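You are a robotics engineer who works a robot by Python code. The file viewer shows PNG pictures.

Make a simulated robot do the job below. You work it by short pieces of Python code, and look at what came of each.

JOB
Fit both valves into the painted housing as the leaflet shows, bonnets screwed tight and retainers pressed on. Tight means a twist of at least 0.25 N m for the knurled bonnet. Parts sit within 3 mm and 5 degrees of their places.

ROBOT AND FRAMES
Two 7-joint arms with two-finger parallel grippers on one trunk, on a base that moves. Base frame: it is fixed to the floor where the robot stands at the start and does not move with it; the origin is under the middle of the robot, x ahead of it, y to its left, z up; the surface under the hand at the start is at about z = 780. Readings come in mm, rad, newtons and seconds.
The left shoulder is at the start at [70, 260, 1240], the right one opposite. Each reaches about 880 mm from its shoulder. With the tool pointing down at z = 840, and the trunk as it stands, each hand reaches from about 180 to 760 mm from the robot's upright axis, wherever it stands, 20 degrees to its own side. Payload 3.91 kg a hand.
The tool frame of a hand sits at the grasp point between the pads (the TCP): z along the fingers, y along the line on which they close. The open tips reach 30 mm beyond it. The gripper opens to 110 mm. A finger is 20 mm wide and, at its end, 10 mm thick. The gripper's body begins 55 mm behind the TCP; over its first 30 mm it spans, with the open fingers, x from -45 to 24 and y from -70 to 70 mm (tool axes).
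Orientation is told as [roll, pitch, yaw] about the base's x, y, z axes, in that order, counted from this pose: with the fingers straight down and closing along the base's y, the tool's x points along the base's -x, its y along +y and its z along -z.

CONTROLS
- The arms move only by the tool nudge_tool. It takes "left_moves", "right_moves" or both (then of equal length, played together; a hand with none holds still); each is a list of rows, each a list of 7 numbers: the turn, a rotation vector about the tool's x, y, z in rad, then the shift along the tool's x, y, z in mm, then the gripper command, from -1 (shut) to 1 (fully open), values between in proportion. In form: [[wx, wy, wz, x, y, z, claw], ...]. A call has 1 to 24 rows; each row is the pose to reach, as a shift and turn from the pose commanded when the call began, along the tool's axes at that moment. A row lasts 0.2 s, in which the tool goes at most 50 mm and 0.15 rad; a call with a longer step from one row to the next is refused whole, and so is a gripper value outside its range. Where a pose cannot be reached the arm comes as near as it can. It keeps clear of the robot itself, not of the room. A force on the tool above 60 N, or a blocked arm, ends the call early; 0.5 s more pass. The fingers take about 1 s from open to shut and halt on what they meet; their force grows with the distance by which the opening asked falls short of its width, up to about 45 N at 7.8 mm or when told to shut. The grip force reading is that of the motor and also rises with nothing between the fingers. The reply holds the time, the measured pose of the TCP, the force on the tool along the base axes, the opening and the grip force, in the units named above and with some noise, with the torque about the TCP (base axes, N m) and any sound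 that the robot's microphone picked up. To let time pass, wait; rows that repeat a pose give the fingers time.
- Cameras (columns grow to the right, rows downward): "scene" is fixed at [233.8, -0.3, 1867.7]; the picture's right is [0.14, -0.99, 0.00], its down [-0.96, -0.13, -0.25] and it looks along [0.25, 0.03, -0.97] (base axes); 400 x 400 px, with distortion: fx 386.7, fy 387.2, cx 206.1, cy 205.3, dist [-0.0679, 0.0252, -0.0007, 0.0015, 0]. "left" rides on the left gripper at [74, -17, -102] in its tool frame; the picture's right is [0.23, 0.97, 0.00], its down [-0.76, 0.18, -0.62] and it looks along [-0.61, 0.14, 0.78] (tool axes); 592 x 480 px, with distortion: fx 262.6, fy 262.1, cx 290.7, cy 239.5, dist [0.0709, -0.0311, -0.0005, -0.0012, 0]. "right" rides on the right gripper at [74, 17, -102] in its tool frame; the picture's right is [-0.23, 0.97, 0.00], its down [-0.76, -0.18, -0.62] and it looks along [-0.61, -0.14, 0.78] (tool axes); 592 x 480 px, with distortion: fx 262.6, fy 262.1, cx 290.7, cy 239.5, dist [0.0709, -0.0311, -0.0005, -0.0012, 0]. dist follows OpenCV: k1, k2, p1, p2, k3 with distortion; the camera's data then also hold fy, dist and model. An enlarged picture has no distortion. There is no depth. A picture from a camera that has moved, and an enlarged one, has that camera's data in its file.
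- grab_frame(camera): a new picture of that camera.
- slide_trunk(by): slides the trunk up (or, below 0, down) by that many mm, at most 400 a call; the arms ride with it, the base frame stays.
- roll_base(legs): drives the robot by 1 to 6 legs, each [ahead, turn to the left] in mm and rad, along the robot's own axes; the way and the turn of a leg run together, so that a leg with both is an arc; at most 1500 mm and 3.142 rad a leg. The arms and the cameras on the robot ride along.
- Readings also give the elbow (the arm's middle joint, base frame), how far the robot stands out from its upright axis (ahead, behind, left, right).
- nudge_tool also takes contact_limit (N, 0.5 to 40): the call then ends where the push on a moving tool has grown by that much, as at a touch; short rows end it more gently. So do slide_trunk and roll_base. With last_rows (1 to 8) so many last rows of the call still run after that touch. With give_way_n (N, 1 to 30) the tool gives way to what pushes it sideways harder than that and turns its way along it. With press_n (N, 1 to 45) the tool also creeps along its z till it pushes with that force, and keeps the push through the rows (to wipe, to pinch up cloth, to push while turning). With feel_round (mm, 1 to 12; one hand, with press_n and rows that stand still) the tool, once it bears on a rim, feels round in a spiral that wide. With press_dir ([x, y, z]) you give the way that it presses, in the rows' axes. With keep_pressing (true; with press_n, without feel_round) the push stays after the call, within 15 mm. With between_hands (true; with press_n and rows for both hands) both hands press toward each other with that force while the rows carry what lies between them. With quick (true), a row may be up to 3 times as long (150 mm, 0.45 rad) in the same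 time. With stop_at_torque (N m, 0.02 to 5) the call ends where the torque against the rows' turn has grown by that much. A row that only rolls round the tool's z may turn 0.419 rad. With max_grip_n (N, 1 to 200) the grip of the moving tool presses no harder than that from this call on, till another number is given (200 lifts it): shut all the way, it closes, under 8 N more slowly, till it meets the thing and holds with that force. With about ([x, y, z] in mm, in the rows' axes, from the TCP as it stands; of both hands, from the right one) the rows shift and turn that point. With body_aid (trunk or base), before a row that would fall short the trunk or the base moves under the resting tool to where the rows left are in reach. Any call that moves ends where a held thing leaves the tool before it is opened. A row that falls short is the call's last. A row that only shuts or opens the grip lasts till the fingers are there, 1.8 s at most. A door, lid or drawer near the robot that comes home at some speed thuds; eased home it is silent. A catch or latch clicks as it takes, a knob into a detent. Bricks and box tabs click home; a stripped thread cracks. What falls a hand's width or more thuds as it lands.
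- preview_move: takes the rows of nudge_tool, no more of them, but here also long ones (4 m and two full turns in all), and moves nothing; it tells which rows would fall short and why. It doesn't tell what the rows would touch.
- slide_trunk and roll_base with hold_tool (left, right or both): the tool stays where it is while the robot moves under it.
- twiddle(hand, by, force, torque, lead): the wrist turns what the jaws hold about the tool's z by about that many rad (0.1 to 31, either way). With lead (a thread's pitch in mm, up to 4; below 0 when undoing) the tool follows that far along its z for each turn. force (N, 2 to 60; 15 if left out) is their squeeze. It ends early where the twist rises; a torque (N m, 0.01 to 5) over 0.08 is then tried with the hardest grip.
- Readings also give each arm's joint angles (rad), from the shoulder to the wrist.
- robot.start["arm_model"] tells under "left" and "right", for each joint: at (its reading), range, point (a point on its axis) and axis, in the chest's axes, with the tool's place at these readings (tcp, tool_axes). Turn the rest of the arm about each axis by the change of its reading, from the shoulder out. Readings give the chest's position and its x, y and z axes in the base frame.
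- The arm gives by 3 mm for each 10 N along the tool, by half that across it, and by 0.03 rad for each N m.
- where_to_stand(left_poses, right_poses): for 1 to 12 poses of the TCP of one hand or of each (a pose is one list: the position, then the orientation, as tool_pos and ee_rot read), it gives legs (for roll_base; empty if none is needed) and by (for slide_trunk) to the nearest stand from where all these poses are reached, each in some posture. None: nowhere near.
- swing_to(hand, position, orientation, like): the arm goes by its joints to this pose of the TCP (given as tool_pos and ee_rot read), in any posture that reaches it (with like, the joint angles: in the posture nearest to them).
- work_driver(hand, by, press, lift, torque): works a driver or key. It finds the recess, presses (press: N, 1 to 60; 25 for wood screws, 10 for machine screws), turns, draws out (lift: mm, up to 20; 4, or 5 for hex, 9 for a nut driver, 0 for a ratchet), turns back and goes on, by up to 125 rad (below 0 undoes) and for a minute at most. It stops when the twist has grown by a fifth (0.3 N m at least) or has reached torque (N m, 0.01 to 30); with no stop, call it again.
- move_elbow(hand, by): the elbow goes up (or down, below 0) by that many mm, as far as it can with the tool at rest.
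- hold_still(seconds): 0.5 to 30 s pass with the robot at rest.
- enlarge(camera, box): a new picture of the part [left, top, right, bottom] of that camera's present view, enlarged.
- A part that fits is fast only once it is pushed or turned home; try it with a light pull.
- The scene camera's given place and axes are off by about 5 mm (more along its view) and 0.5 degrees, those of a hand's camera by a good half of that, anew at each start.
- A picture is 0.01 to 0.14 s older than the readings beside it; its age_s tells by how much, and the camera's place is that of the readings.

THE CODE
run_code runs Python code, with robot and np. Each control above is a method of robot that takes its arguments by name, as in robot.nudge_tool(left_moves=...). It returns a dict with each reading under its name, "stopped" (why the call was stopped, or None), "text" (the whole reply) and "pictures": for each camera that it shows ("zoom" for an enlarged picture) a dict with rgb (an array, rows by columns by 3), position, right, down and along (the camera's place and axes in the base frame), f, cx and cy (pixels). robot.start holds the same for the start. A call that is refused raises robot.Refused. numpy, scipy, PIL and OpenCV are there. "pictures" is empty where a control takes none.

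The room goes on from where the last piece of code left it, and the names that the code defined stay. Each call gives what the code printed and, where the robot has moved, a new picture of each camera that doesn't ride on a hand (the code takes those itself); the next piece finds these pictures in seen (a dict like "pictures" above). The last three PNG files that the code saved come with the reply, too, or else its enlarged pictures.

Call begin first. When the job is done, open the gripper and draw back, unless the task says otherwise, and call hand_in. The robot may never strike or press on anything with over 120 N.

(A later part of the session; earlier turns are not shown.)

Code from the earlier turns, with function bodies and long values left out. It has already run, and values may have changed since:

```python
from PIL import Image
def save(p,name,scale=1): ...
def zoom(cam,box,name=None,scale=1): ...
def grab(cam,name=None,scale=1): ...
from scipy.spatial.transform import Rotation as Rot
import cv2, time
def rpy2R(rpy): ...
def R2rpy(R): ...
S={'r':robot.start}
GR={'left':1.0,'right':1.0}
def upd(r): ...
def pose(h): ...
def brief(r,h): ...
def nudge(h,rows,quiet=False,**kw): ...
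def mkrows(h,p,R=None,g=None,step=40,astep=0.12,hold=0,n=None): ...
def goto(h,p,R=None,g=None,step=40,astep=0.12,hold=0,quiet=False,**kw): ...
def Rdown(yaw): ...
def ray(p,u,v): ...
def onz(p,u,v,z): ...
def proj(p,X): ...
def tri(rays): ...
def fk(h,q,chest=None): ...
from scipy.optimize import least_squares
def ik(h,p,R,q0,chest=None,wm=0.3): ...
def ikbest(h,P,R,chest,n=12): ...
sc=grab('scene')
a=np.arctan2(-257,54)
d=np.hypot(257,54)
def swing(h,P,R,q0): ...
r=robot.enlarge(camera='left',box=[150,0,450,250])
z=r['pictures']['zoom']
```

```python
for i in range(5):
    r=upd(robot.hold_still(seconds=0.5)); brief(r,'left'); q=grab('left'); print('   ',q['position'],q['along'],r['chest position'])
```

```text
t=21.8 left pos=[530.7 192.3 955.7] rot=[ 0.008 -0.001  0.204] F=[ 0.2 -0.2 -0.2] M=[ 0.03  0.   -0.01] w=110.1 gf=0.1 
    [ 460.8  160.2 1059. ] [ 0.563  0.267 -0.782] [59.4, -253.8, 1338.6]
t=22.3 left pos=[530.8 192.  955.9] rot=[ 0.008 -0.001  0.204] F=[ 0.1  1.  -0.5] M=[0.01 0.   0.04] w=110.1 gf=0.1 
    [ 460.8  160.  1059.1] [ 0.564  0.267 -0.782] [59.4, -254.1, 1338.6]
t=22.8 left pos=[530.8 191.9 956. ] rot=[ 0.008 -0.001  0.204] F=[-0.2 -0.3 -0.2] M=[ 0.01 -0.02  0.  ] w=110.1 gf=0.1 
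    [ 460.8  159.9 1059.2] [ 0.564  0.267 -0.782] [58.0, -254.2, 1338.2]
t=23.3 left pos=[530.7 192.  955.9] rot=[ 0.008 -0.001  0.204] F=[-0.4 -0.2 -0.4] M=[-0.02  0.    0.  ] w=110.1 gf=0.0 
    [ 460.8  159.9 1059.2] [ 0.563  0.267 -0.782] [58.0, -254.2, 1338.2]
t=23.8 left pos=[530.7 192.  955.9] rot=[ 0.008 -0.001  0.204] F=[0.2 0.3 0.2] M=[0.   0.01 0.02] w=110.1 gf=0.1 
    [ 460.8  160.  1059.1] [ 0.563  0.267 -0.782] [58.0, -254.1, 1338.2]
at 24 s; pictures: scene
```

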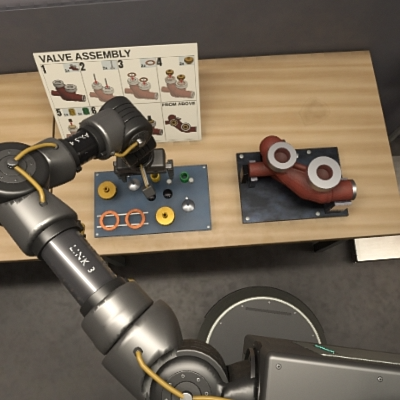

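```python
def err(h,P,R):
    p0,Rc=pose(h); return np.array(P,float)-p0, Rot.from_matrix(R@Rc.T).as_rotvec()
def fine(h,P,R,tol=0.35,atol=0.0025,n=4,verbose=False):
    for i in range(n):
        e,w=err(h,P,R)
        if verbose: print('   err',e,w)
        if np.linalg.norm(e)<tol and np.linalg.norm(w)<atol: break
        r=nudge(h,mkrows(h,P,R,hold=1),quiet=True)
        if r['stopped']: brief(r,h); break
    e,w=err(h,P,R); print(f"{h} at {pose(h)[0]} err {e} {w} F {np.array(S['r'][h+'_wrist_force'])} w {S['r'][h+'_gripper_width']} t {S['r']['clock']}")
def move(h,P,R,g=None,tol=0.35,atol=0.0025,n=4,verbose=False,**kw):
    r=goto(h,P,R,g,quiet=True,**kw)
    if r['stopped'] or 'reach' in r['text']: brief(r,h); return r
    fine(h,P,R,tol,atol,n,verbose); return S['r']
VIEWS={}
def hires(cam,box=(0,0,592,300),nx=3,ny=2):
    # list of enlarged tiles
    out=[]; l,t,r_,b=box
    for j in range(ny):
        for i in range(nx):
            out.append(zoom(cam,[int(l+(r_-l)*i/nx),int(t+(b-t)*j/ny),int(l+(r_-l)*(i+1)/nx),int(t+(b-t)*(j+1)/ny)]))
    return out
def look(cam,X,half=40,name=None,scale=1,full=None):
    if full is None: full=grab(cam)
    u,v=proj(full,X)[0]; H,W=full['rgb'].shape[:2]
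    hh=half*H/W
    if not(0<=u<W and 0<=v<H): return None
    l=int(np.clip(u-half,0,W-2*half)); t=int(np.clip(v-hh,0,H-2*hh))
    z=zoom(cam,[l,t,int(l+2*half),int(t+2*hh)],name,scale)
    if cam!='scene': z['tool']=pose(cam)
    return z
move('left',[530,190,1000],Rdown(0.2),verbose=True)
move('left',[530,190,1000],Rdown(-1.37),verbose=True)
p=grab('left','a.png',2)
```

```text
err [ 0.2  1.3 -1.6] [ 0.     0.    -0.005]
   err [-0.2  0.1  0.1] [0.001 0.    0.005]
   err [ 0.4 -0.3  0.1] [0.001 0.    0.005]
   err [-1.5 -0.3 -0.9] [ 0.002  0.    -0.005]
left at [528.2 190.3 999.4] err [ 1.8 -0.3  0.6] [ 0.     0.    -0.005] F [-1.  -0.5  0. ] w 110.1 t 27.0
   err [-0.7  1.3 -1.5] [ 0.    -0.005  0.006]
   err [ 0.8 -0.1 -1.2] [-0.003  0.004 -0.002]
   err [0.  0.3 0.6] [-0.002 -0.002  0.007]
   err [-1.4 -0.7 -0.4] [-0.001 -0.007 -0.003]
left at [ 530.7  188.7 1001.7] err [-0.7  1.3 -1.7] [-0.001  0.005 -0.004] F [0.6 0.3 0.5] w 110.1 t 32.4
at 32 s; pictures: scene, a.png
```

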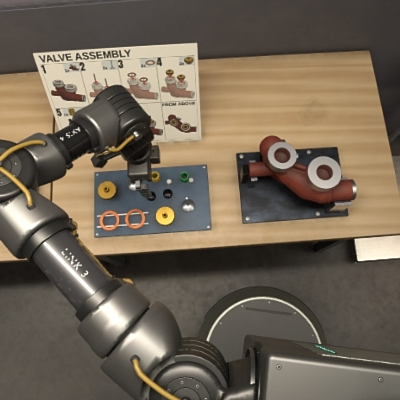

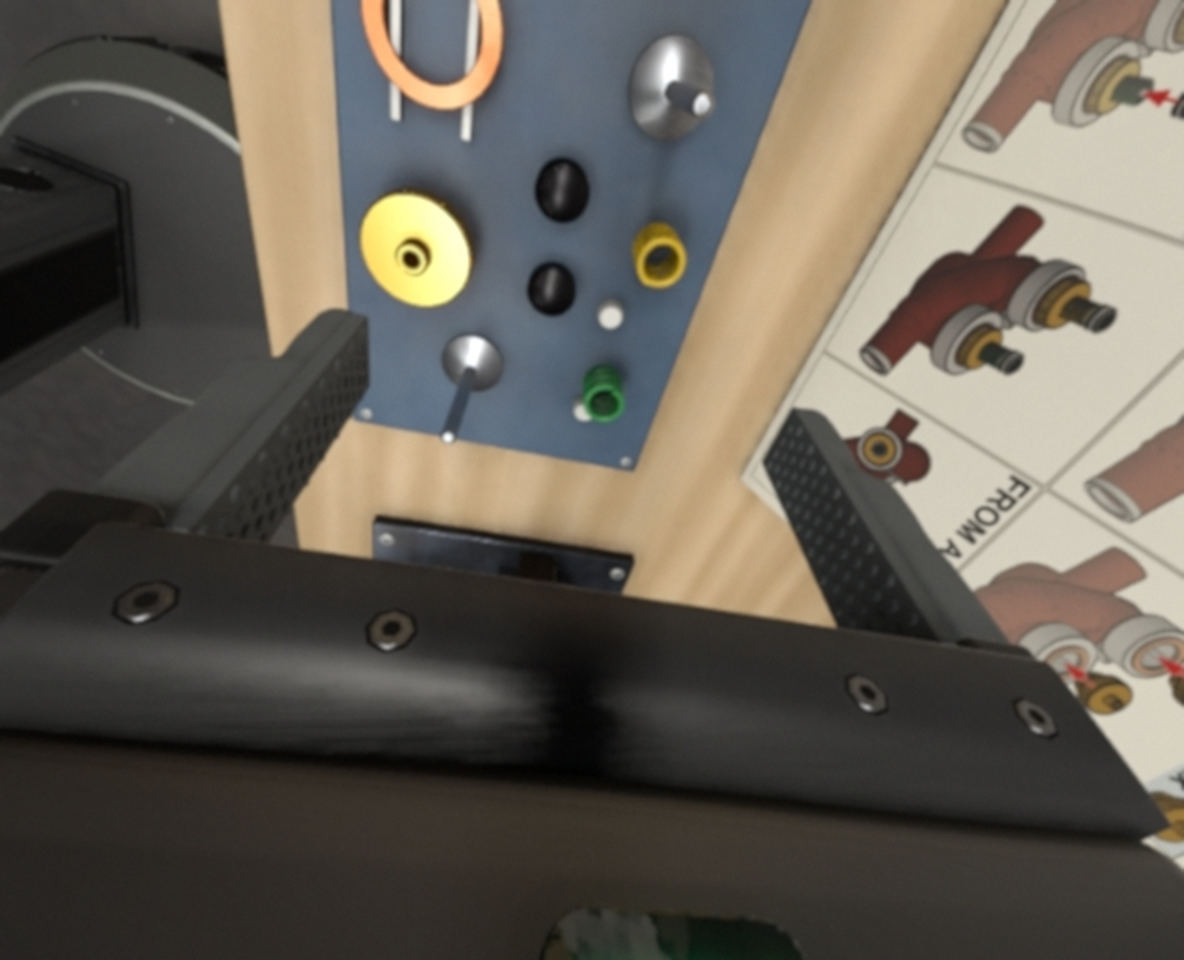

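```python
def step(h,d,w=(0,0,0),hold=1,g=None,quiet=True,n=1,**kw):
    p0,Rc=pose(h); dd=Rc.T@np.array(d,float); ww=Rc.T@np.array(w,float)
    rows=[list(ww*(i+1)/n)+list(dd*(i+1)/n)+[GR[h] if g is None else g] for i in range(n)]
    return nudge(h,rows+[rows[-1]]*hold,quiet=quiet,**kw)
def show(h='left'):
    r=S['r']; print(r['clock'],np.array(r[h+'_tool_pos']),np.array(r[h+'_ee_rot']),np.array(r[h+'_joint angles']))
show()
for i in range(2): step('left',[0,0,0]); show()
upd(robot.hold_still(seconds=2)); show()
for d in ([.5,0,0],)*5+([-.5,0,0],)*5+([0,.5,0],)*5+([0,-.5,0],)*5:
    step('left',d); print(d,end=' '); show()
```

```text
32.4 [ 530.7  188.7 1001.7] [ 0.005  0.    -1.366] [ 1.752  0.993 -2.145  1.784 -1.136  0.005  0.965]
32.8 [ 530.8  188.7 1001.5] [ 0.003  0.    -1.366] [ 1.752  0.995 -2.145  1.784 -1.136  0.005  0.965]
33.3 [ 530.8  188.7 1001.5] [ 0.003  0.    -1.366] [ 1.752  0.995 -2.145  1.784 -1.136  0.005  0.965]
35.3 [ 530.8  188.7 1001.5] [ 0.003  0.    -1.366] [ 1.752  0.995 -2.145  1.784 -1.136  0.005  0.965]
[0.5, 0, 0] 35.9 [531.7 189.5 999.2] [ 0.003  0.    -1.366] [ 1.751  0.991 -2.145  1.784 -1.136  0.005  0.967]
[0.5, 0, 0] 36.5 [ 530.1  188.8 1000.8] [ 0.003  0.    -1.366] [ 1.751  0.993 -2.145  1.78  -1.134  0.005  0.963]
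[0.5, 0, 0] 37.0 [ 530.1  188.9 1000.7] [ 0.003  0.    -1.366] [ 1.749  0.993 -2.145  1.78  -1.134  0.005  0.963]
[0.5, 0, 0] 37.5 [ 530.   188.9 1000.7] [ 0.003  0.    -1.366] [ 1.751  0.993 -2.145  1.78  -1.134  0.005  0.963]
[0.5, 0, 0] 38.0 [532.4 190.1 999.7] [ 0.003  0.    -1.366] [ 1.749  0.991 -2.145  1.775 -1.134  0.009  0.96 ]
[-0.5, 0, 0] 38.5 [532.3 190.  999.7] [ 0.003  0.    -1.366] [ 1.749  0.991 -2.145  1.775 -1.134  0.007  0.96 ]
[-0.5, 0, 0] 39.0 [530.6 190.2 998.6] [ 0.003  0.    -1.366] [ 1.749  0.993 -2.145  1.778 -1.134  0.005  0.962]
[-0.5, 0, 0] 39.5 [530.5 190.3 998.6] [ 0.003  0.    -1.366] [ 1.749  0.993 -2.145  1.778 -1.134  0.005  0.962]
[-0.5, 0, 0] 40.0 [530.7 190.5 999.5] [ 0.003  0.    -1.366] [ 1.749  0.995 -2.145  1.782 -1.134  0.003  0.963]
[-0.5, 0, 0] 40.7 [ 528.9  190.5 1000.1] [ 0.003  0.    -1.366] [ 1.751  0.998 -2.145  1.785 -1.136  0.003  0.965]
[0, 0.5, 0] 41.2 [529.5 191.5 999.7] [ 0.003  0.    -1.366] [ 1.749  0.998 -2.145  1.782 -1.136  0.003  0.96 ]
[0, 0.5, 0] 41.7 [529.4 191.6 999.6] [ 0.003  0.    -1.366] [ 1.749  0.998 -2.145  1.782 -1.136  0.003  0.96 ]
[0, 0.5, 0] 42.4 [ 528.9  191.9 1000.6] [ 0.003  0.    -1.366] [ 1.751  1.002 -2.145  1.782 -1.138  0.005  0.956]
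[0, 0.5, 0] 43.0 [ 529.   192.  1000.6] [ 0.003  0.    -1.366] [ 1.751  1.002 -2.145  1.782 -1.138  0.005  0.956]
[0, 0.5, 0] 43.5 [ 529.1  192.  1000.4] [ 0.003  0.    -1.366] [ 1.751  1.    -2.145  1.78  -1.136  0.005  0.956]
[0, -0.5, 0] 44.0 [529.4 192.3 999.7] [ 0.003  0.    -1.366] [ 1.749  0.998 -2.143  1.78  -1.136  0.005  0.958]
[0, -0.5, 0] 44.5 [529.5 192.4 999.6] [ 0.003  0.    -1.366] [ 1.749  0.998 -2.143  1.78  -1.136  0.005  0.958]
[0, -0.5, 0] 45.0 [529.5 192.3 999.5] [ 0.003  0.    -1.366] [ 1.749  0.998 -2.143  1.78  -1.136  0.005  0.958]
[0, -0.5, 0] 45.5 [529.5 192.3 999.5] [ 0.003  0.    -1.366] [ 1.749  0.998 -2.143  1.78  -1.136  0.005  0.958]
[0, -0.5, 0] 46.0 [529.5 192.1 999.7] [ 0.003  0.    -1.366] [ 1.749  0.998 -2.143  1.785 -1.136  0.003  0.962]
at 46 s; pictures: scene
```

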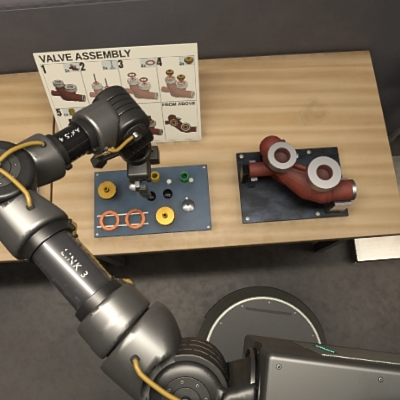

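```python
box=[200,70,340,184]
def g_(): 
    z=zoom('left',box); return z
z0=g_(); a0=cv2.cvtColor(z0['rgb'],cv2.COLOR_RGB2GRAY).astype(np.float32)
X=onz(z0,296,240,795); print(X,z0['f'],np.linalg.norm(X-z0['position']))
win=cv2.createHanningWindow(a0.shape[::-1],cv2.CV_32F)
def shift(a0,z):
    a=cv2.cvtColor(z['rgb'],cv2.COLOR_RGB2GRAY).astype(np.float32)
    M=np.eye(2,3,dtype=np.float32)
    cc,M=cv2.findTransformECC(a0,a,M,cv2.MOTION_EUCLIDEAN,(3,100,1e-6),None,5)
    return M@np.array([296,240,1])-[296,240]
cum=np.zeros(3)
for d in ([.5,0,0],)*6+([-.5,0,0],)*6+([0,.5,0],)*4+([0,-.5,0],)*4:
    step('left',d,hold=2); cum+=d; z=g_(); s=shift(a0,z)
    Xr=onz(z0,296+s[0],240+s[1],795)
    Xp=onz(z0,*proj(z,X)[0],795)
    print(cum[:2],'image',(X-Xr)[:2],'readings',(X-Xp)[:2],pose('left')[0])
```

```text
[515.177 172.465 795.   ] 1121.3 319.2913512739504
[0.5 0. ] image [-0.118 -0.012] readings [-0.087 -0.055] [529.4 192.2 999.6]
[1. 0.] image [1.269 0.313] readings [1.199 0.035] [530.1 191.4 999.8]
[1.5 0. ] image [ 1.554 -0.995] readings [ 0.098 -1.189] [531.1 188.6 998.9]
[2. 0.] image [2.66  0.439] readings [1.081 0.094] [531.2 191.2 999.2]
[2.5 0. ] image [2.385 0.059] readings [ 1.094 -0.073] [531.1 191.  999.2]
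[3. 0.] image [ 3.943 -0.639] readings [2.56  0.057] [533.  190.3 998.4]
[2.5 0. ] image [ 3.736 -0.608] readings [2.465 0.024] [532.8 190.3 998.4]
[2. 0.] image [ 2.801 -0.573] readings [ 1.261 -0.87 ] [532.3 191.2 999.6]
[1.5 0. ] image [ 1.832 -0.993] readings [-0.161 -2.103] [ 531.8  190.4 1000.3]
[1. 0.] image [ 1.942 -0.928] readings [-0.069 -2.014] [ 532.   190.5 1000.2]
[0.5 0. ] image [ 0.385 -0.523] readings [-0.215 -1.929] [529.6 189.7 999.5]
[0. 0.] image [-0.396 -0.666] readings [-1.226 -0.191] [530.3 190.  999.7]
[0.  0.5] image [-0.512  0.548] readings [-1.823  1.75 ] [529.  191.7 999.6]
[0. 1.] image [-0.5    0.497] readings [-1.733  1.702] [529.  191.6 999.6]
[0.  1.5] image [-0.403  1.591] readings [-1.723  1.2  ] [528.7 193.  999.1]
[0. 2.] image [-0.552  1.69 ] readings [-1.855  1.267] [528.7 193.  999.1]
[0.  1.5] image [-0.051  0.756] readings [-1.339 -0.23 ] [529.4 190.9 999.8]
[0. 1.] image [-0.2   0.82] readings [-1.49  -0.228] [529.3 190.9 999.8]
[0.  0.5] image [-0.182  0.864] readings [-1.442 -0.138] [529.3 191.  999.8]
[0. 0.] image [ 0.254 -0.135] readings [-1.029 -0.741] [ 529.7  190.  1000. ]
at 60 s; pictures: scene, 127_zoom.png, 129_zoom.png, 131_zoom.png
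```

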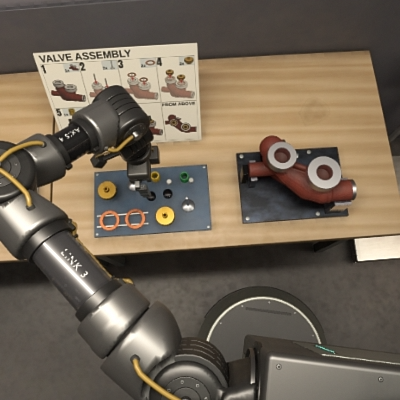

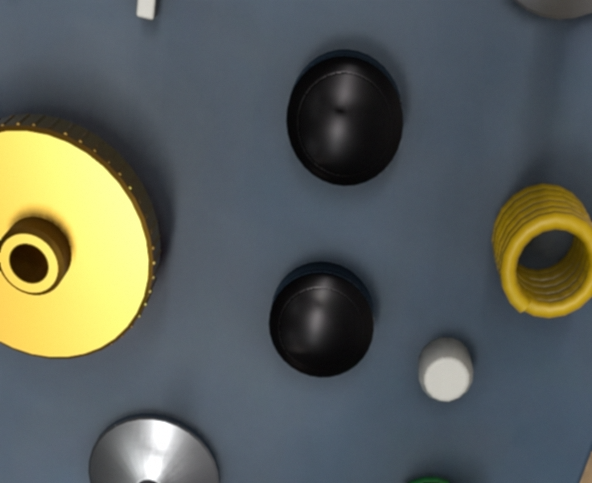

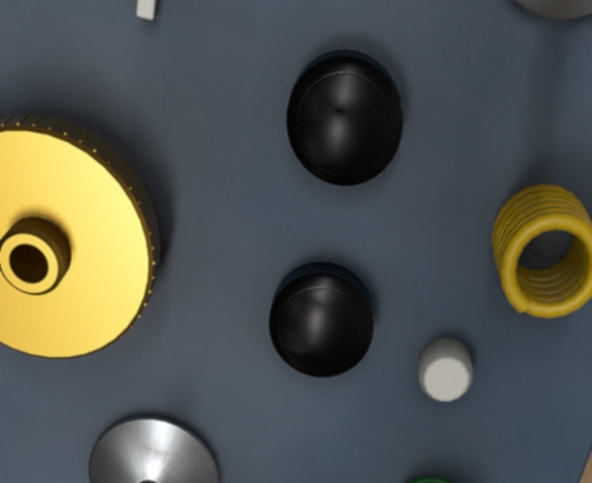

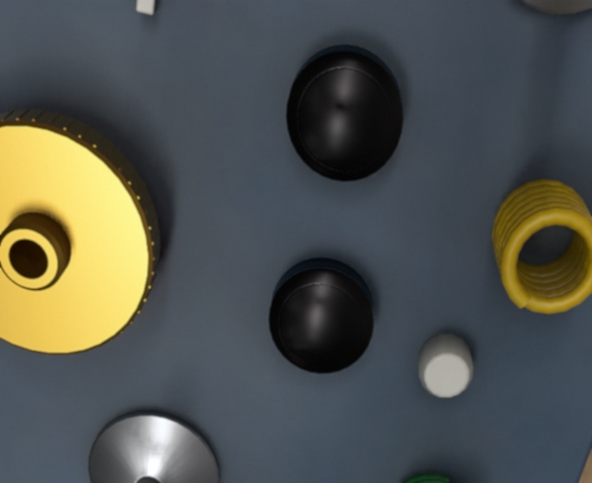

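```python
def meas(h):
    r=S['r']; return np.array(r[h+'_tool_pos'],float), rpy2R(r[h+'_ee_rot'])
KF={}
RM=np.diag([0.9**2]*3+[0.003**2]*3)
def kreset(h,keepR=False):
    p,R=meas(h)
    if keepR and h in KF:
        P=RM.copy(); P[3:,3:]=KF[h]['P'][3:,3:]+np.eye(3)*0.001**2; KF[h]={'p':p,'R':KF[h]['R'],'P':P}
    else: KF[h]={'p':p,'R':R,'P':RM.copy()}
def skew(v): return np.array([[0,-v[2],v[1]],[v[2],0,-v[0]],[-v[1],v[0],0]])
def kupdate(h):
    k=KF[h]; p,R=meas(h); y=np.r_[p-k['p'],Rot.from_matrix(R@k['R'].T).as_rotvec()]
    Sx=k['P']+RM
    if y@np.linalg.solve(Sx,y)>40: print('  [filter reset',y,']'); kreset(h); return
    K=k['P']@np.linalg.inv(Sx); dx=K@y; k['p']=k['p']+dx[:3]; k['R']=Rot.from_rotvec(dx[3:]).as_matrix()@k['R']; k['P']=(np.eye(6)-K)@k['P']
def kpredict(h,row):
    k=KF[h]; d=k['R']@np.array(row[3:6]); k['p']=k['p']+d; k['R']=k['R']@Rot.from_rotvec(row[:3]).as_matrix()
    F=np.eye(6); F[:3,3:]=-skew(d); L=np.linalg.norm(d)+100*np.linalg.norm(row[:3])
    k['P']=F@k['P']@F.T+np.diag([0.0004*L]*3+[2e-9*L]*3)
    return L
def pose(h): return KF[h]['p'].copy(),KF[h]['R'].copy()
def nudge(h,rows,quiet=False,free=True,**kw):
    rows=[[float(x) for x in row] for row in rows]
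    r=upd(robot.nudge_tool(**{h+'_moves':rows},**kw)); GR[h]=rows[-1][6]
    special=any(k in kw for k in('press_n','give_way_n','about'))
    if r['stopped'] or special or 'out of reach' in r['text']:
        kreset(h,keepR=(np.linalg.norm(rows[-1][:3])<1e-3 and 'give_way_n' not in kw and 'out of reach' not in r['text']))
    else:
        L=kpredict(h,rows[-1])
        if L>0.8 and free and np.linalg.norm(np.array(r[h+'_wrist_force']))<5: kupdate(h)
    if not quiet: brief(r,h)
    return r
def move(h,P,R=None,g=None,tol=0.25,atol=0.0015,**kw):
    if R is None: R=pose(h)[1]
    r=goto(h,P,R,g,quiet=True,**kw)
    if r['stopped'] or 'reach' in r['text']: brief(r,h); return r
    for i in range(2):
        e,w=err(h,P,R)
        if np.linalg.norm(e)<tol and np.linalg.norm(w)<atol: break
        r=nudge(h,mkrows(h,P,R,hold=1),quiet=True)
    print('est',pose(h)[0],R2rpy(pose(h)[1]),end=' '); brief(r,h); return r
kreset('left');kreset('right')
FE={'s1':(568,373,785),'s2':(631,60,785),'s3':(453,25,785),'s4':(388,336,785),'pin1':(568,155,800),'pin2':(581,92,800),'w1':(430,306,792),'w2':(446,234,792),'bon1':(513,324,812),'bon2':(462,148,812),'ret1':(519,200,795),'ret2':(533,154,795),'val1':(547,257,820),'val2':(506,90,820),'sprY':(576,196,810),'sprG':(587,112,810)}
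HALF={'w1':70,'w2':70,'bon1':70,'bon2':70,'val1':80,'val2':80}
def view(h,name,feats):
    full=grab(h); V={'full':full,'est':pose(h),'meas':meas(h),'z':{}}
    for k in feats:
        u,v=proj(full,FE[k])[0]
        if 5<u<587 and 5<v<275 and (np.array(FE[k])-full['position'])@full['along']>30: V['z'][k]=look(h,FE[k],HALF.get(k,50),full=full)
    VIEWS[name]=V; return V
t0=time.time(); ims=[]
for i,(P,yaw) in enumerate((([490,190,1000],0.2),([520,200,990],-0.6),([515,215,1000],-1.37),([510,200,990],-2.2),([505,190,1000],-2.95),([515,180,990],-3.7),([515,170,1000],-4.5))):
    move('left',P,Rdown(yaw)); V=view('left',f't{i}',FE.keys()); ims.append(V['full']['rgb'][:300]); print(list(V['z']))
ims.append(ims[0]*0)
Image.fromarray(np.vstack([np.hstack(ims[i:i+2]) for i in (0,2,4,6)])).save('a.png'); print(time.time()-t0)
```

```text
est [ 489.871  189.944 1000.448] [-0.    -0.001  0.201] t=64.3 left pos=[ 489.5  189.8 1001.8] rot=[-0.001 -0.006  0.202] F=[0.2 0.5 0.3] M=[-0.01 -0.01  0.  ] w=110.1 gf=0.0 left joints allow a turn about the tool's z of: [5.585, -0.349]
['s1', 's2', 's4', 'pin1', 'pin2', 'w1', 'w2', 'bon1', 'bon2', 'ret1', 'ret2', 'val1', 'val2', 'sprY', 'sprG']
est [520. 200. 990.] [ 0.   0.  -0.6] t=66.8 left pos=[519.4 197.2 990.4] rot=[-0.005 -0.004 -0.597] F=[0.8 0.9 0.3] M=[ 0.01  0.01 -0.06] w=110.1 gf=0.1 left joints allow a turn about the tool's z of: [4.712, -1.222]
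['s1', 's2', 's3', 'pin1', 'pin2', 'w2', 'bon1', 'bon2', 'ret1', 'ret2', 'val1', 'val2', 'sprY', 'sprG']
est [ 515.  215. 1000.] [ 0.    0.   -1.37] t=69.1 left pos=[513.9 214.8 998.3] rot=[-0.001 -0.003 -1.368] F=[-0.6  1.4  0. ] M=[ 0.01 -0.05  0.01] w=110.1 gf=0.1 left joints allow a turn about the tool's z of: [3.84, -2.094]
['s2', 's3', 'pin1', 'pin2', 'w2', 'bon2', 'ret1', 'ret2', 'val1', 'val2', 'sprY', 'sprG']
est [510. 200. 990.] [ 0.   0.  -2.2] t=71.4 left pos=[509.6 199.9 990.2] rot=[-0.003  0.    -2.196] F=[ 0.3 -0.1 -0.4] M=[-0.02  0.    0.03] w=110.1 gf=0.0 left joints allow a turn about the tool's z of: [3.142, -2.967]
['s2', 's3', 's4', 'pin1', 'pin2', 'w1', 'w2', 'bon2', 'ret1', 'ret2', 'val1', 'val2', 'sprY', 'sprG']
est [ 504.936  190.107 1000.151] [ 0.001 -0.001 -2.951] t=73.3 left pos=[ 504.7  190.5 1000.7] rot=[ 0.004 -0.005 -2.954] F=[ 0.7  0.8 -0.9] M=[-0.01 -0.03  0.04] w=110.1 gf=0.1 left joints allow a turn about the tool's z of: [2.443, -3.665]
['s2', 's3', 's4', 'pin1', 'pin2', 'w1', 'w2', 'bon1', 'bon2', 'ret1', 'ret2', 'val1', 'val2', 'sprY', 'sprG']
est [515. 180. 990.] [0.    0.    2.583] t=75.5 left pos=[515.9 179.7 988.7] rot=[-0.002  0.001  2.581] F=[-0.6  0.2 -0.4] M=[-0.01  0.02 -0.01] w=110.1 gf=0.1 left joints allow a turn about the tool's z of: [1.745, -4.363]
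['s1', 's3', 's4', 'pin1', 'w1', 'w2', 'bon1', 'bon2', 'ret1', 'ret2', 'val1', 'val2', 'sprY']
est [ 515.08   170.081 1000.045] [-0.     0.     1.783] t=77.3 left pos=[ 515.4  170.4 1000.2] rot=[-0.003  0.002  1.784] F=[-0.6  0.1  0.2] M=[ 0.   -0.01 -0.02] w=110.1 gf=0.1 left joints allow a turn about the tool's z of: [0.873, -5.061]
['s1', 's4', 'pin1', 'w1', 'w2', 'bon1', 'bon2', 'ret1', 'ret2', 'val1', 'val2', 'sprY', 'sprG']
90.31908512115479
at 77 s; pictures: scene, a.png
```

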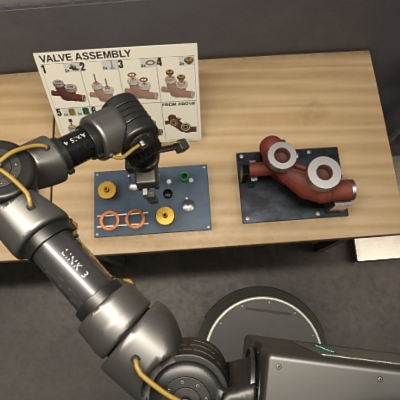

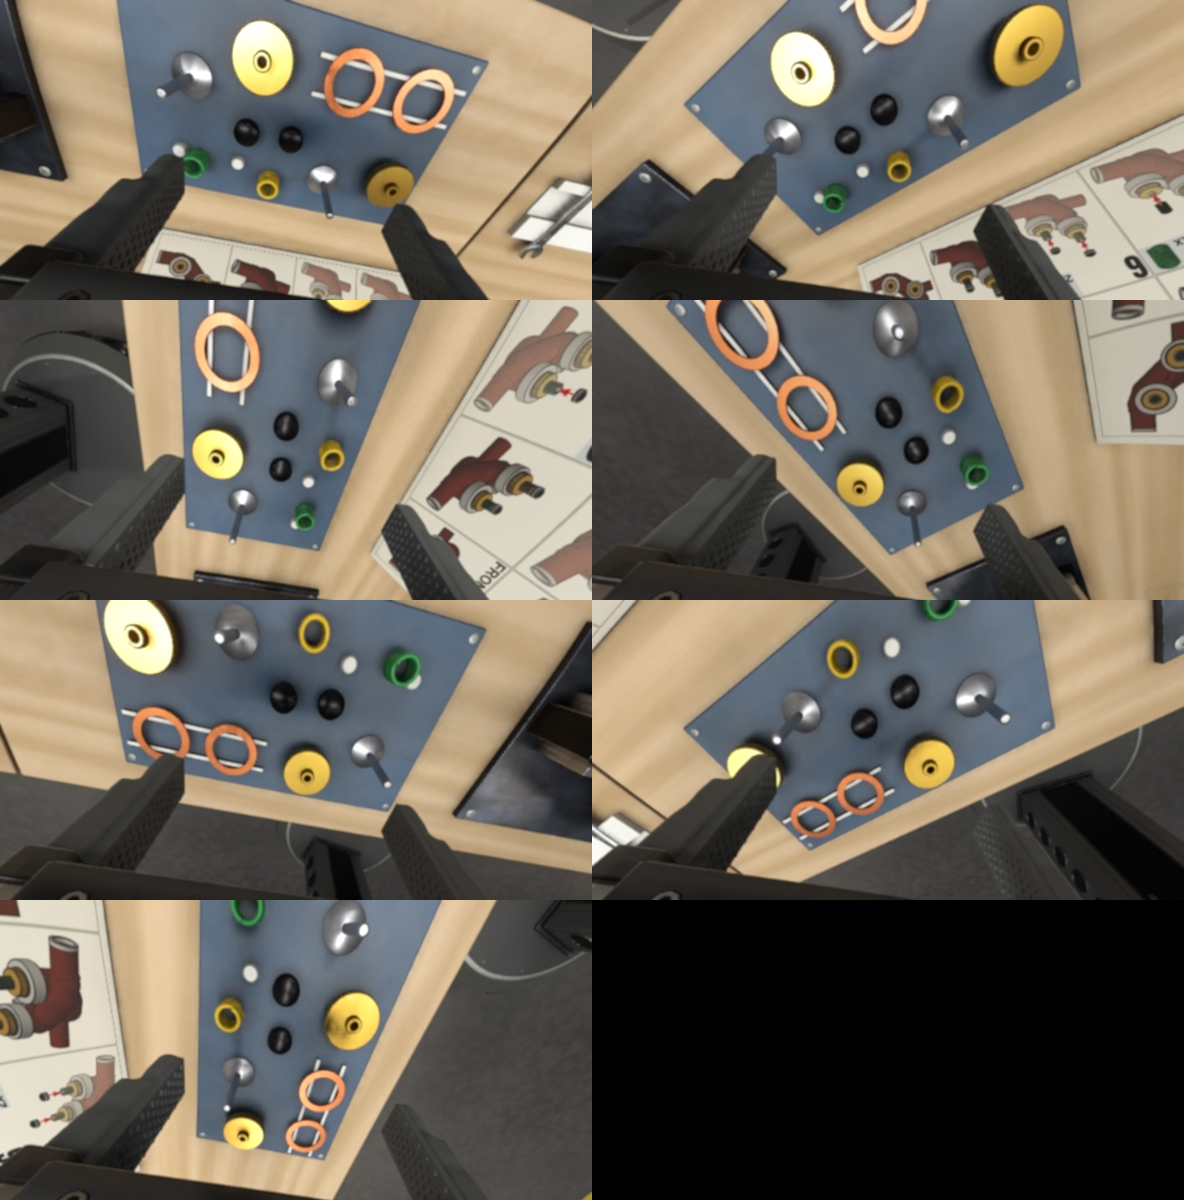

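```python
OBS={'t0':{'s4':(477,70),'pin1':(237,164),'pin2':(179,150),'bon2':(262,61),'bon1':(392,190),'val1':(329,214),'val2':(162,93),'w2':(354,83),'w1':(423,101),'sprY':(267,187),'sprG':(195,166),'ret1':(291,140),'ret2':(246,132)},
't1':{'s3':(104,108),'s2':(226,229),'s1':(479,84),'pin1':(271,172),'bon2':(208,72),'bon1':(443,49),'val1':(372,143),'sprY':(307,169),'sprG':(242,200),'ret1':(292,110),'ret2':(255,140)},
't2':{'s3':(192,224),'s2':(315,246),'pin1':(308,182),'bon2':(216,158),'val1':(351,100),'val2':(233,241),'w2':(227,51),'sprY':(332,157),'sprG':(305,219),'ret1':(286,126),'ret2':(280,169)},
't3':{'s3':(301,249),'s2':(424,188),'pin1':(357,137),'bon2':(267,189),'val1':(307,32),'val2':(326,244),'w2':(215,108),'sprY':(357,95),'sprG':(383,173),'ret1':(296,112),'ret2':(324,150)},
't4':{'s3':(384,206),'s2':(473,38),'pin1':(349,64),'bon2':(307,178),'bon1':(134,36),'val1':(219,37),'val2':(387,184),'w2':(231,149),'w1':(161,134),'sprY':(314,32),'sprG':(402,69),'ret1':(283,97),'ret2':(331,104)},
't5':{'s3':(453,125),'s1':(105,129),'s4':(218,245),'pin1':(299,47),'bon2':(339,169),'val1':(185,140),'val2':(413,118),'w2':(269,194),'w1':(220,219),'sprY':(250,59),'ret1':(272,124),'ret2':(312,91)},
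't6':{'s1':(202,234),'s4':(319,256),'pin1':(250,73),'bon2':(355,125),'bon1':(244,237),'val1':(227,208),'val2':(363,29),'w2':(322,191),'w1':(306,236),'sprY':(228,116),'ret1':(280,141),'ret2':(286,90)}}
def camR(p): 
    M=np.array([p['right'],p['down'],p['along']],float).T; U,_,Vt=np.linalg.svd(M); return U@Vt
# nominal mount from the readings
ms=[(V['meas'][1].T@(V['full']['position']-V['meas'][0]),V['meas'][1].T@camR(V['full'])) for V in VIEWS.values()]
print(np.array([m[0] for m in ms]))
MN={'left':(np.mean([m[0] for m in ms],0),Rot.from_matrix([m[1] for m in ms]).mean().as_matrix())}
print(MN)
def setcam(p,tool,mount):
    q=dict(p); Rc=tool[1]@mount[1]; q['position']=tool[0]+tool[1]@mount[0]; q['right'],q['down'],q['along']=Rc.T; return q
def pert(T,x): return (T[0]+x[:3],Rot.from_rotvec(x[3:]).as_matrix()@T[1])
keys=list(FE); vn=list(OBS)
def unpack(x): return pert(MN['left'],x[:6]),{v:pert(VIEWS[v]['est'],x[6+6*i:12+6*i]) for i,v in enumerate(vn)},dict(zip(keys,x[6+6*len(vn):].reshape(-1,3)))
def f(x):
    m,T,X=unpack(x); res=[x[:3]/3,x[3:6]/0.006]
    for i,v in enumerate(vn):
        c=setcam(VIEWS[v]['full'],T[v],m); ks=list(OBS[v])
        res.append((proj(c,[X[k] for k in ks])-np.array([OBS[v][k] for k in ks])).ravel()/0.7)
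        res.append(x[6+6*i:12+6*i]/np.array([.6]*3+[.002]*3))
    return np.concatenate(res)
s=least_squares(f,np.r_[np.zeros(6+6*len(vn)),np.array([FE[k] for k in keys]).ravel()],x_scale='jac')
m,T,X=unpack(s.x); print(s.x[:6],np.sqrt(np.mean(s.fun**2))); print(s.x[6:6+6*len(vn)].reshape(-1,6))
for k in keys: print(k,X[k])
MT={'left':m}; X0=X; T0=T
ims=[]
for k in ('bon1','bon2','w1','val1','val2','ret1','sprY','sprG'):
    ims.append(VIEWS['t0' if k in('bon1','val1','sprY') else 't3' if k!='w1' else 't4']['z'][k]['rgb'][:480])
Image.fromarray(np.vstack([np.hstack([cv2.resize(i,(592,480)) for i in ims[j:j+2]]) for j in (0,2)])).save('a.png')
Image.fromarray(np.vstack([np.hstack([cv2.resize(i,(592,480)) for i in ims[j:j+2]]) for j in (4,6)])).save('b.png')
```

```text
[[  72.478  -17.594 -103.019]
 [  75.024  -16.725 -102.719]
 [  73.44   -16.69  -104.004]
 [  74.943  -17.281 -102.949]
 [  73.751  -16.537 -102.737]
 [  71.524  -17.532 -103.594]
 [  72.52   -16.268 -102.507]]
{'left': (array([  73.383,  -16.946, -103.075]), array([[ 0.227, -0.761, -0.607],
       [ 0.974,  0.178,  0.142],
       [ 0.   , -0.624,  0.782]]))}
[-3.674  0.076  0.227 -0.    -0.005  0.001] 0.7258230378757634
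[[-0.157  0.496  1.209  0.002  0.    -0.   ]
 [-0.127 -0.587 -0.612 -0.003 -0.     0.003]
 [-0.016  0.038 -0.597  0.001 -0.001  0.001]
 [-0.464  0.509 -0.262  0.002  0.002  0.001]
 [ 0.321 -1.119  1.021 -0.003 -0.001 -0.002]
 [ 0.408  0.082 -0.517  0.001 -0.001 -0.002]
 [ 0.035  0.582 -0.243  0.     0.     0.   ]]
s1 [562.938 376.685 791.878]
s2 [626.076  60.382 796.313]
s3 [449.013  24.393 796.388]
s4 [384.085 340.294 795.79 ]
pin1 [565.386 155.832 807.047]
pin2 [ 166648.078  -73636.394 -322330.133]
w1 [425.826 310.034 801.023]
w2 [440.51  236.445 800.231]
bon1 [510.921 328.336 831.435]
bon2 [457.956 148.382 830.467]
ret1 [514.995 201.804 803.071]
ret2 [528.865 154.006 801.003]
val1 [543.877 258.398 879.837]
val2 [502.272  89.833 880.009]
sprY [572.316 197.216 818.783]
sprG [580.59  113.835 821.851]
at 77 s; pictures: a.png, b.png
```

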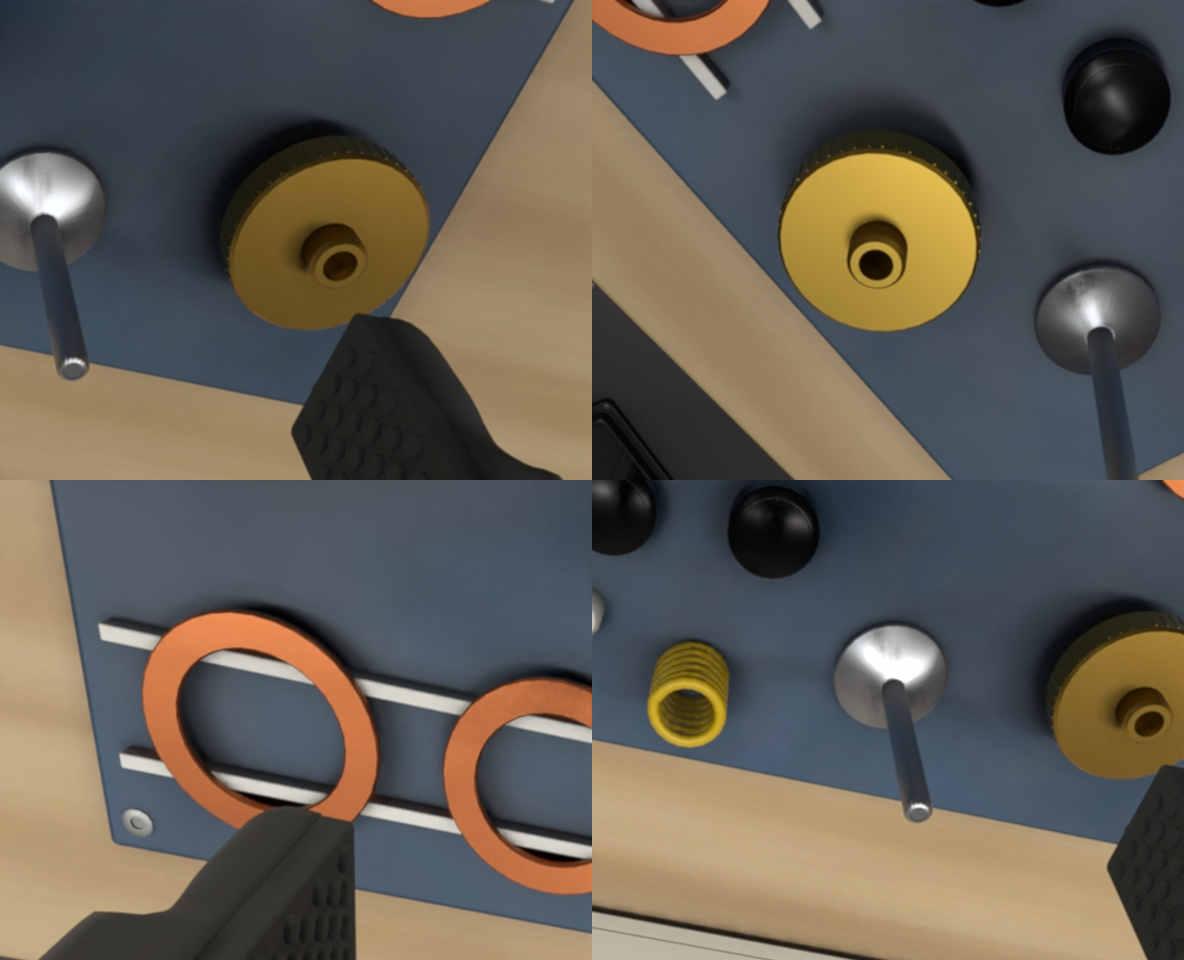

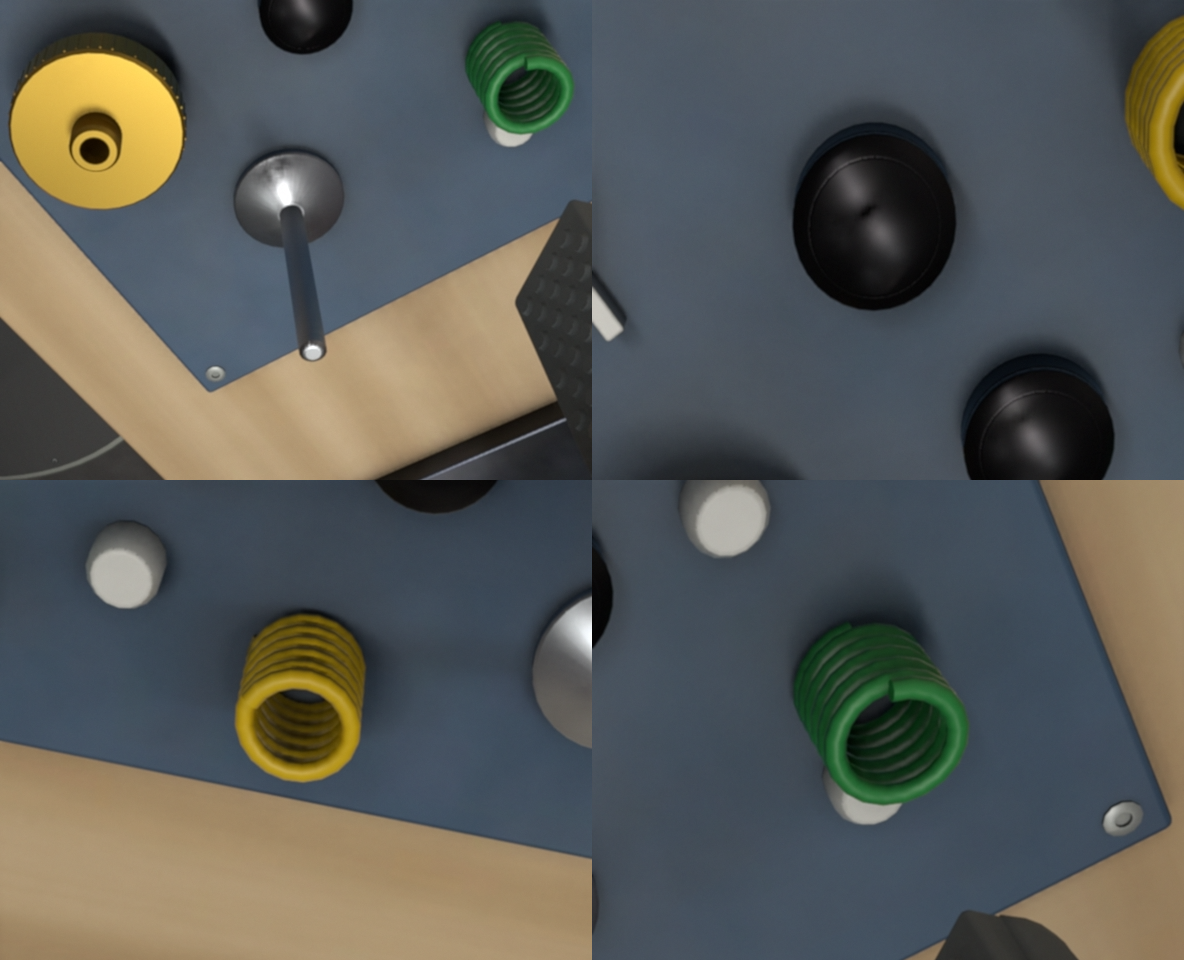

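```python
from scipy.ndimage import map_coordinates, gaussian_filter, gaussian_filter1d
MN['left']=(np.array([74.,-17,-102]),MN['left'][1])
FE.update({'bon1':(511,328,815),'bon2':(458,148,815),'w1':(426,310,790),'w2':(440,236,790),'val1':(544,258,835),'val2':(502,90,835)})
F2=['pin1','w1','w2','bon1','bon2','val1','val2','s1','s2','s3','s4','ret1','ret2','sprY','sprG']
ims=[]
for i,(P,yaw) in enumerate((([520,300,940],-1.37),([440,300,930],0.1),([450,150,930],0.2),([540,100,930],0.2),([470,130,1120],0.0),([480,110,960],-4.4))):
    if i==5: move('left',[480,130,1000],Rdown(-2.2))
    move('left',P,Rdown(yaw)); V=view('left',f'u{i}',F2); ims.append(V['full']['rgb'][:300]); print(list(V['z']))
Image.fromarray(np.vstack([np.hstack(ims[i:i+2]) for i in (0,2,4)])).save('a.png')
```

```text
est [520. 300. 940.] [ 0.    0.   -1.37] t=84.2 left pos=[520.6 299.9 939.4] rot=[ 0.001 -0.003 -1.37 ] F=[ 0.7 -0.2  0.4] M=[-0.05 -0.04  0.03] w=110.1 gf=0.2 left joints allow a turn about the tool's z of: [3.665, -2.443]
['pin1', 'w1', 'w2', 'bon1', 'bon2', 'val1', 's1', 'ret1', 'ret2', 'sprY']
est [440. 300. 930.] [0.  0.  0.1] t=87.7 left pos=[439.4 300.  931.2] rot=[-0.002 -0.002  0.103] F=[ 0.1 -0.5  0.1] M=[ 0.02 -0.02 -0.02] w=110.1 gf=0.1 left joints allow a turn about the tool's z of: [5.061, -0.873]
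['pin1', 'w1', 'w2', 'bon1', 'bon2', 'val1', 's1', 's2', 's4', 'ret1', 'ret2', 'sprY', 'sprG']
est [449.898 149.912 929.928] [0.001 0.001 0.201] t=89.1 left pos=[449.4 149.7 929.8] rot=[0.003 0.003 0.205] F=[0.4 0.3 0.4] M=[ 0.   -0.04 -0.03] w=110.1 gf=0.0 left joints allow a turn about the tool's z of: [5.585, -0.349]
['pin1', 'w1', 'w2', 'bon1', 'bon2', 'val1', 'val2', 's2', 's3', 's4', 'ret1', 'ret2', 'sprY', 'sprG']
est [540. 100. 930.] [0.  0.  0.2] t=90.8 left pos=[538.3 100.5 929.1] rot=[0.002 0.    0.201] F=[ 0.2  0.3 -0.2] M=[ 0.01 -0.03 -0.02] w=110.1 gf=0.1 left joints allow a turn about the tool's z of: [5.76, -0.349]
['pin1', 'w1', 'w2', 'bon1', 'bon2', 'val1', 'val2', 's1', 's2', 'ret1', 'ret2', 'sprY', 'sprG']
est [ 469.89   129.996 1120.134] [-0.    -0.001  0.   ] t=92.6 left pos=[ 469.9  129.8 1120.5] rot=[-0.003 -0.005  0.001] F=[-0.2  0.8  0.4] M=[ 0.01 -0.05 -0.03] w=110.1 gf=0.0 left joints allow a turn about the tool's z of: [5.585, -0.175]
['pin1', 'w1', 'w2', 'bon1', 'bon2', 'val1', 'val2', 's1', 's2', 's3', 's4', 'ret1', 'ret2', 'sprY', 'sprG']
est [ 480.  130. 1000.] [ 0.   0.  -2.2] t=97.3 left pos=[480.5 129.6 998.6] rot=[ 0.     0.001 -2.199] F=[-0.3 -0.4  0.5] M=[0.   0.02 0.01] w=110.1 gf=0.1 left joints allow a turn about the tool's z of: [3.316, -2.618]
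est [480. 110. 960.] [0.    0.    1.883] t=102.0 left pos=[479.8 109.1 958.5] rot=[0.001 0.    1.885] F=[-1.5  0.1  0.1] M=[-0.01  0.    0.01] w=110.1 gf=0.0 left joints allow a turn about the tool's z of: [1.222, -4.712]
['pin1', 'w1', 'w2', 'bon1', 'bon2', 'val1', 'val2', 's1', 's3', 'ret1', 'ret2', 'sprY', 'sprG']
at 102 s; pictures: scene, a.png
```

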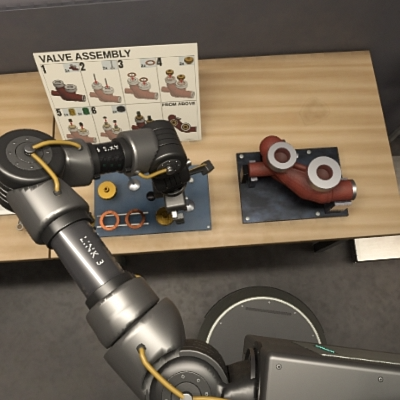

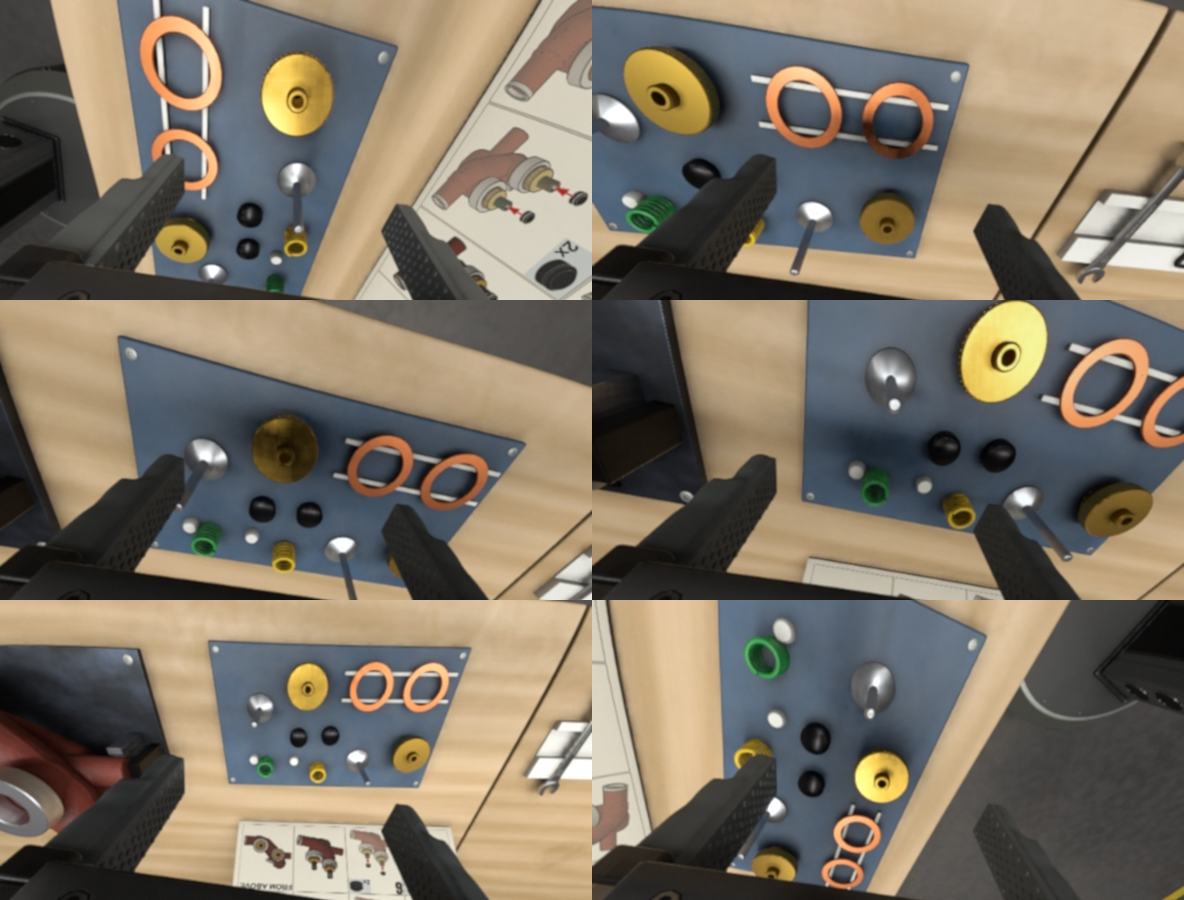

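```python
OBS['u0']={'s1':(383,57),'bon1':(297,100),'w1':(181,63),'bon2':(180,246),'pin1':(276,260),'ret1':(250,215),'ret2':(248,248),'val1':(298,229)}
OBS['u1']={'s4':(364,76),'bon2':(68,97),'w2':(212,107),'w1':(307,121),'val1':(202,271),'pin1':(39,199),'s1':(317,253),'s2':(20,226)}
OBS['u2']={'s3':(131,54),'s4':(513,151),'bon2':(286,158),'w2':(380,166),'w1':(454,181),'pin1':(251,237),'pin2':(189,226),'sprY':(283,265),'ret1':(309,215),'ret2':(262,209),'sprG':(204,246)}
OBS['u3']={'s2':(218,196),'s1':(498,250),'val2':(302,105),'bon2':(416,57),'w2':(513,84),'pin1':(331,186),'pin2':(263,171),'val1':(475,255),'bon1':(534,220),'sprY':(369,217),'sprG':(284,193),'ret1':(405,156),'ret2':(352,148)}
OBS['u4']={'s3':(216,49),'s4':(463,55),'s1':(416,182),'s2':(233,180),'bon2':(307,88),'bon1':(413,158),'w2':(372,86),'w1':(426,88),'pin1':(294,161),'pin2':(254,160),'val1':(367,181),'val2':(254,125)}
OBS['u5']={'s3':(380,45),'pin2':(192,30),'pin1':(184,119),'val2':(278,114),'bon2':(289,182),'w2':(266,234),'sprG':(172,58),'ret2':(223,137),'ret1':(219,183)}
vn=list(OBS)
s=least_squares(f,np.r_[np.zeros(6+6*len(vn)),np.array([FE[k] for k in keys]).ravel()],x_scale='jac',loss='soft_l1')
m,T,X=unpack(s.x); print(s.x[:6],np.sqrt(np.mean(s.fun**2))); print(s.x[6:6+6*len(vn)].reshape(-1,6))
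for k in keys: print(k,X[k])
MT={'left':m}; X0=X; T0=T
```

```text
[-4.582  0.194  0.198 -0.001 -0.004  0.001] 5.431545623349091
[[ 0.011  0.266  1.456  0.    -0.     0.   ]
 [-0.04  -0.67  -0.206 -0.004 -0.     0.002]
 [-0.05  -0.204 -0.295  0.    -0.001  0.   ]
 [-0.445  0.275 -0.061  0.001  0.002  0.001]
 [ 0.466 -1.327  1.569 -0.003 -0.001 -0.002]
 [ 0.444  0.05  -0.574  0.001 -0.001 -0.003]
 [ 0.12   0.491 -0.197  0.    -0.     0.   ]
 [-0.126 -0.244  0.062 -0.001 -0.    -0.001]
 [ 0.051  0.192  0.149  0.     0.     0.   ]
 [-0.492  0.282  0.152  0.003  0.001  0.   ]
 [ 0.08   1.483 -0.579  0.     0.     0.   ]
 [-0.122 -0.399  0.109 -0.001  0.    -0.001]
 [ 0.089 -0.179 -0.037 -0.     0.     0.002]]
s1 [562.263 374.65  795.103]
s2 [626.046  60.432 796.943]
s3 [449.03   24.613 796.35 ]
s4 [384.238 339.65  794.211]
pin1 [565.177 155.208 806.386]
pin2 [577.789  91.481 805.685]
w1 [426.021 308.871 801.244]
w2 [440.85  235.711 802.005]
bon1 [511.256 327.881 830.302]
bon2 [458.588 148.701 829.944]
ret1 [515.239 201.256 801.848]
ret2 [528.966 153.853 800.93 ]
val1 [543.98  257.866 879.176]
val2 [502.296  90.022 880.469]
sprY [572.152 197.024 821.196]
sprG [581.179 113.021 821.849]
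at 102 s; pictures: none, as the robot has not moved
```

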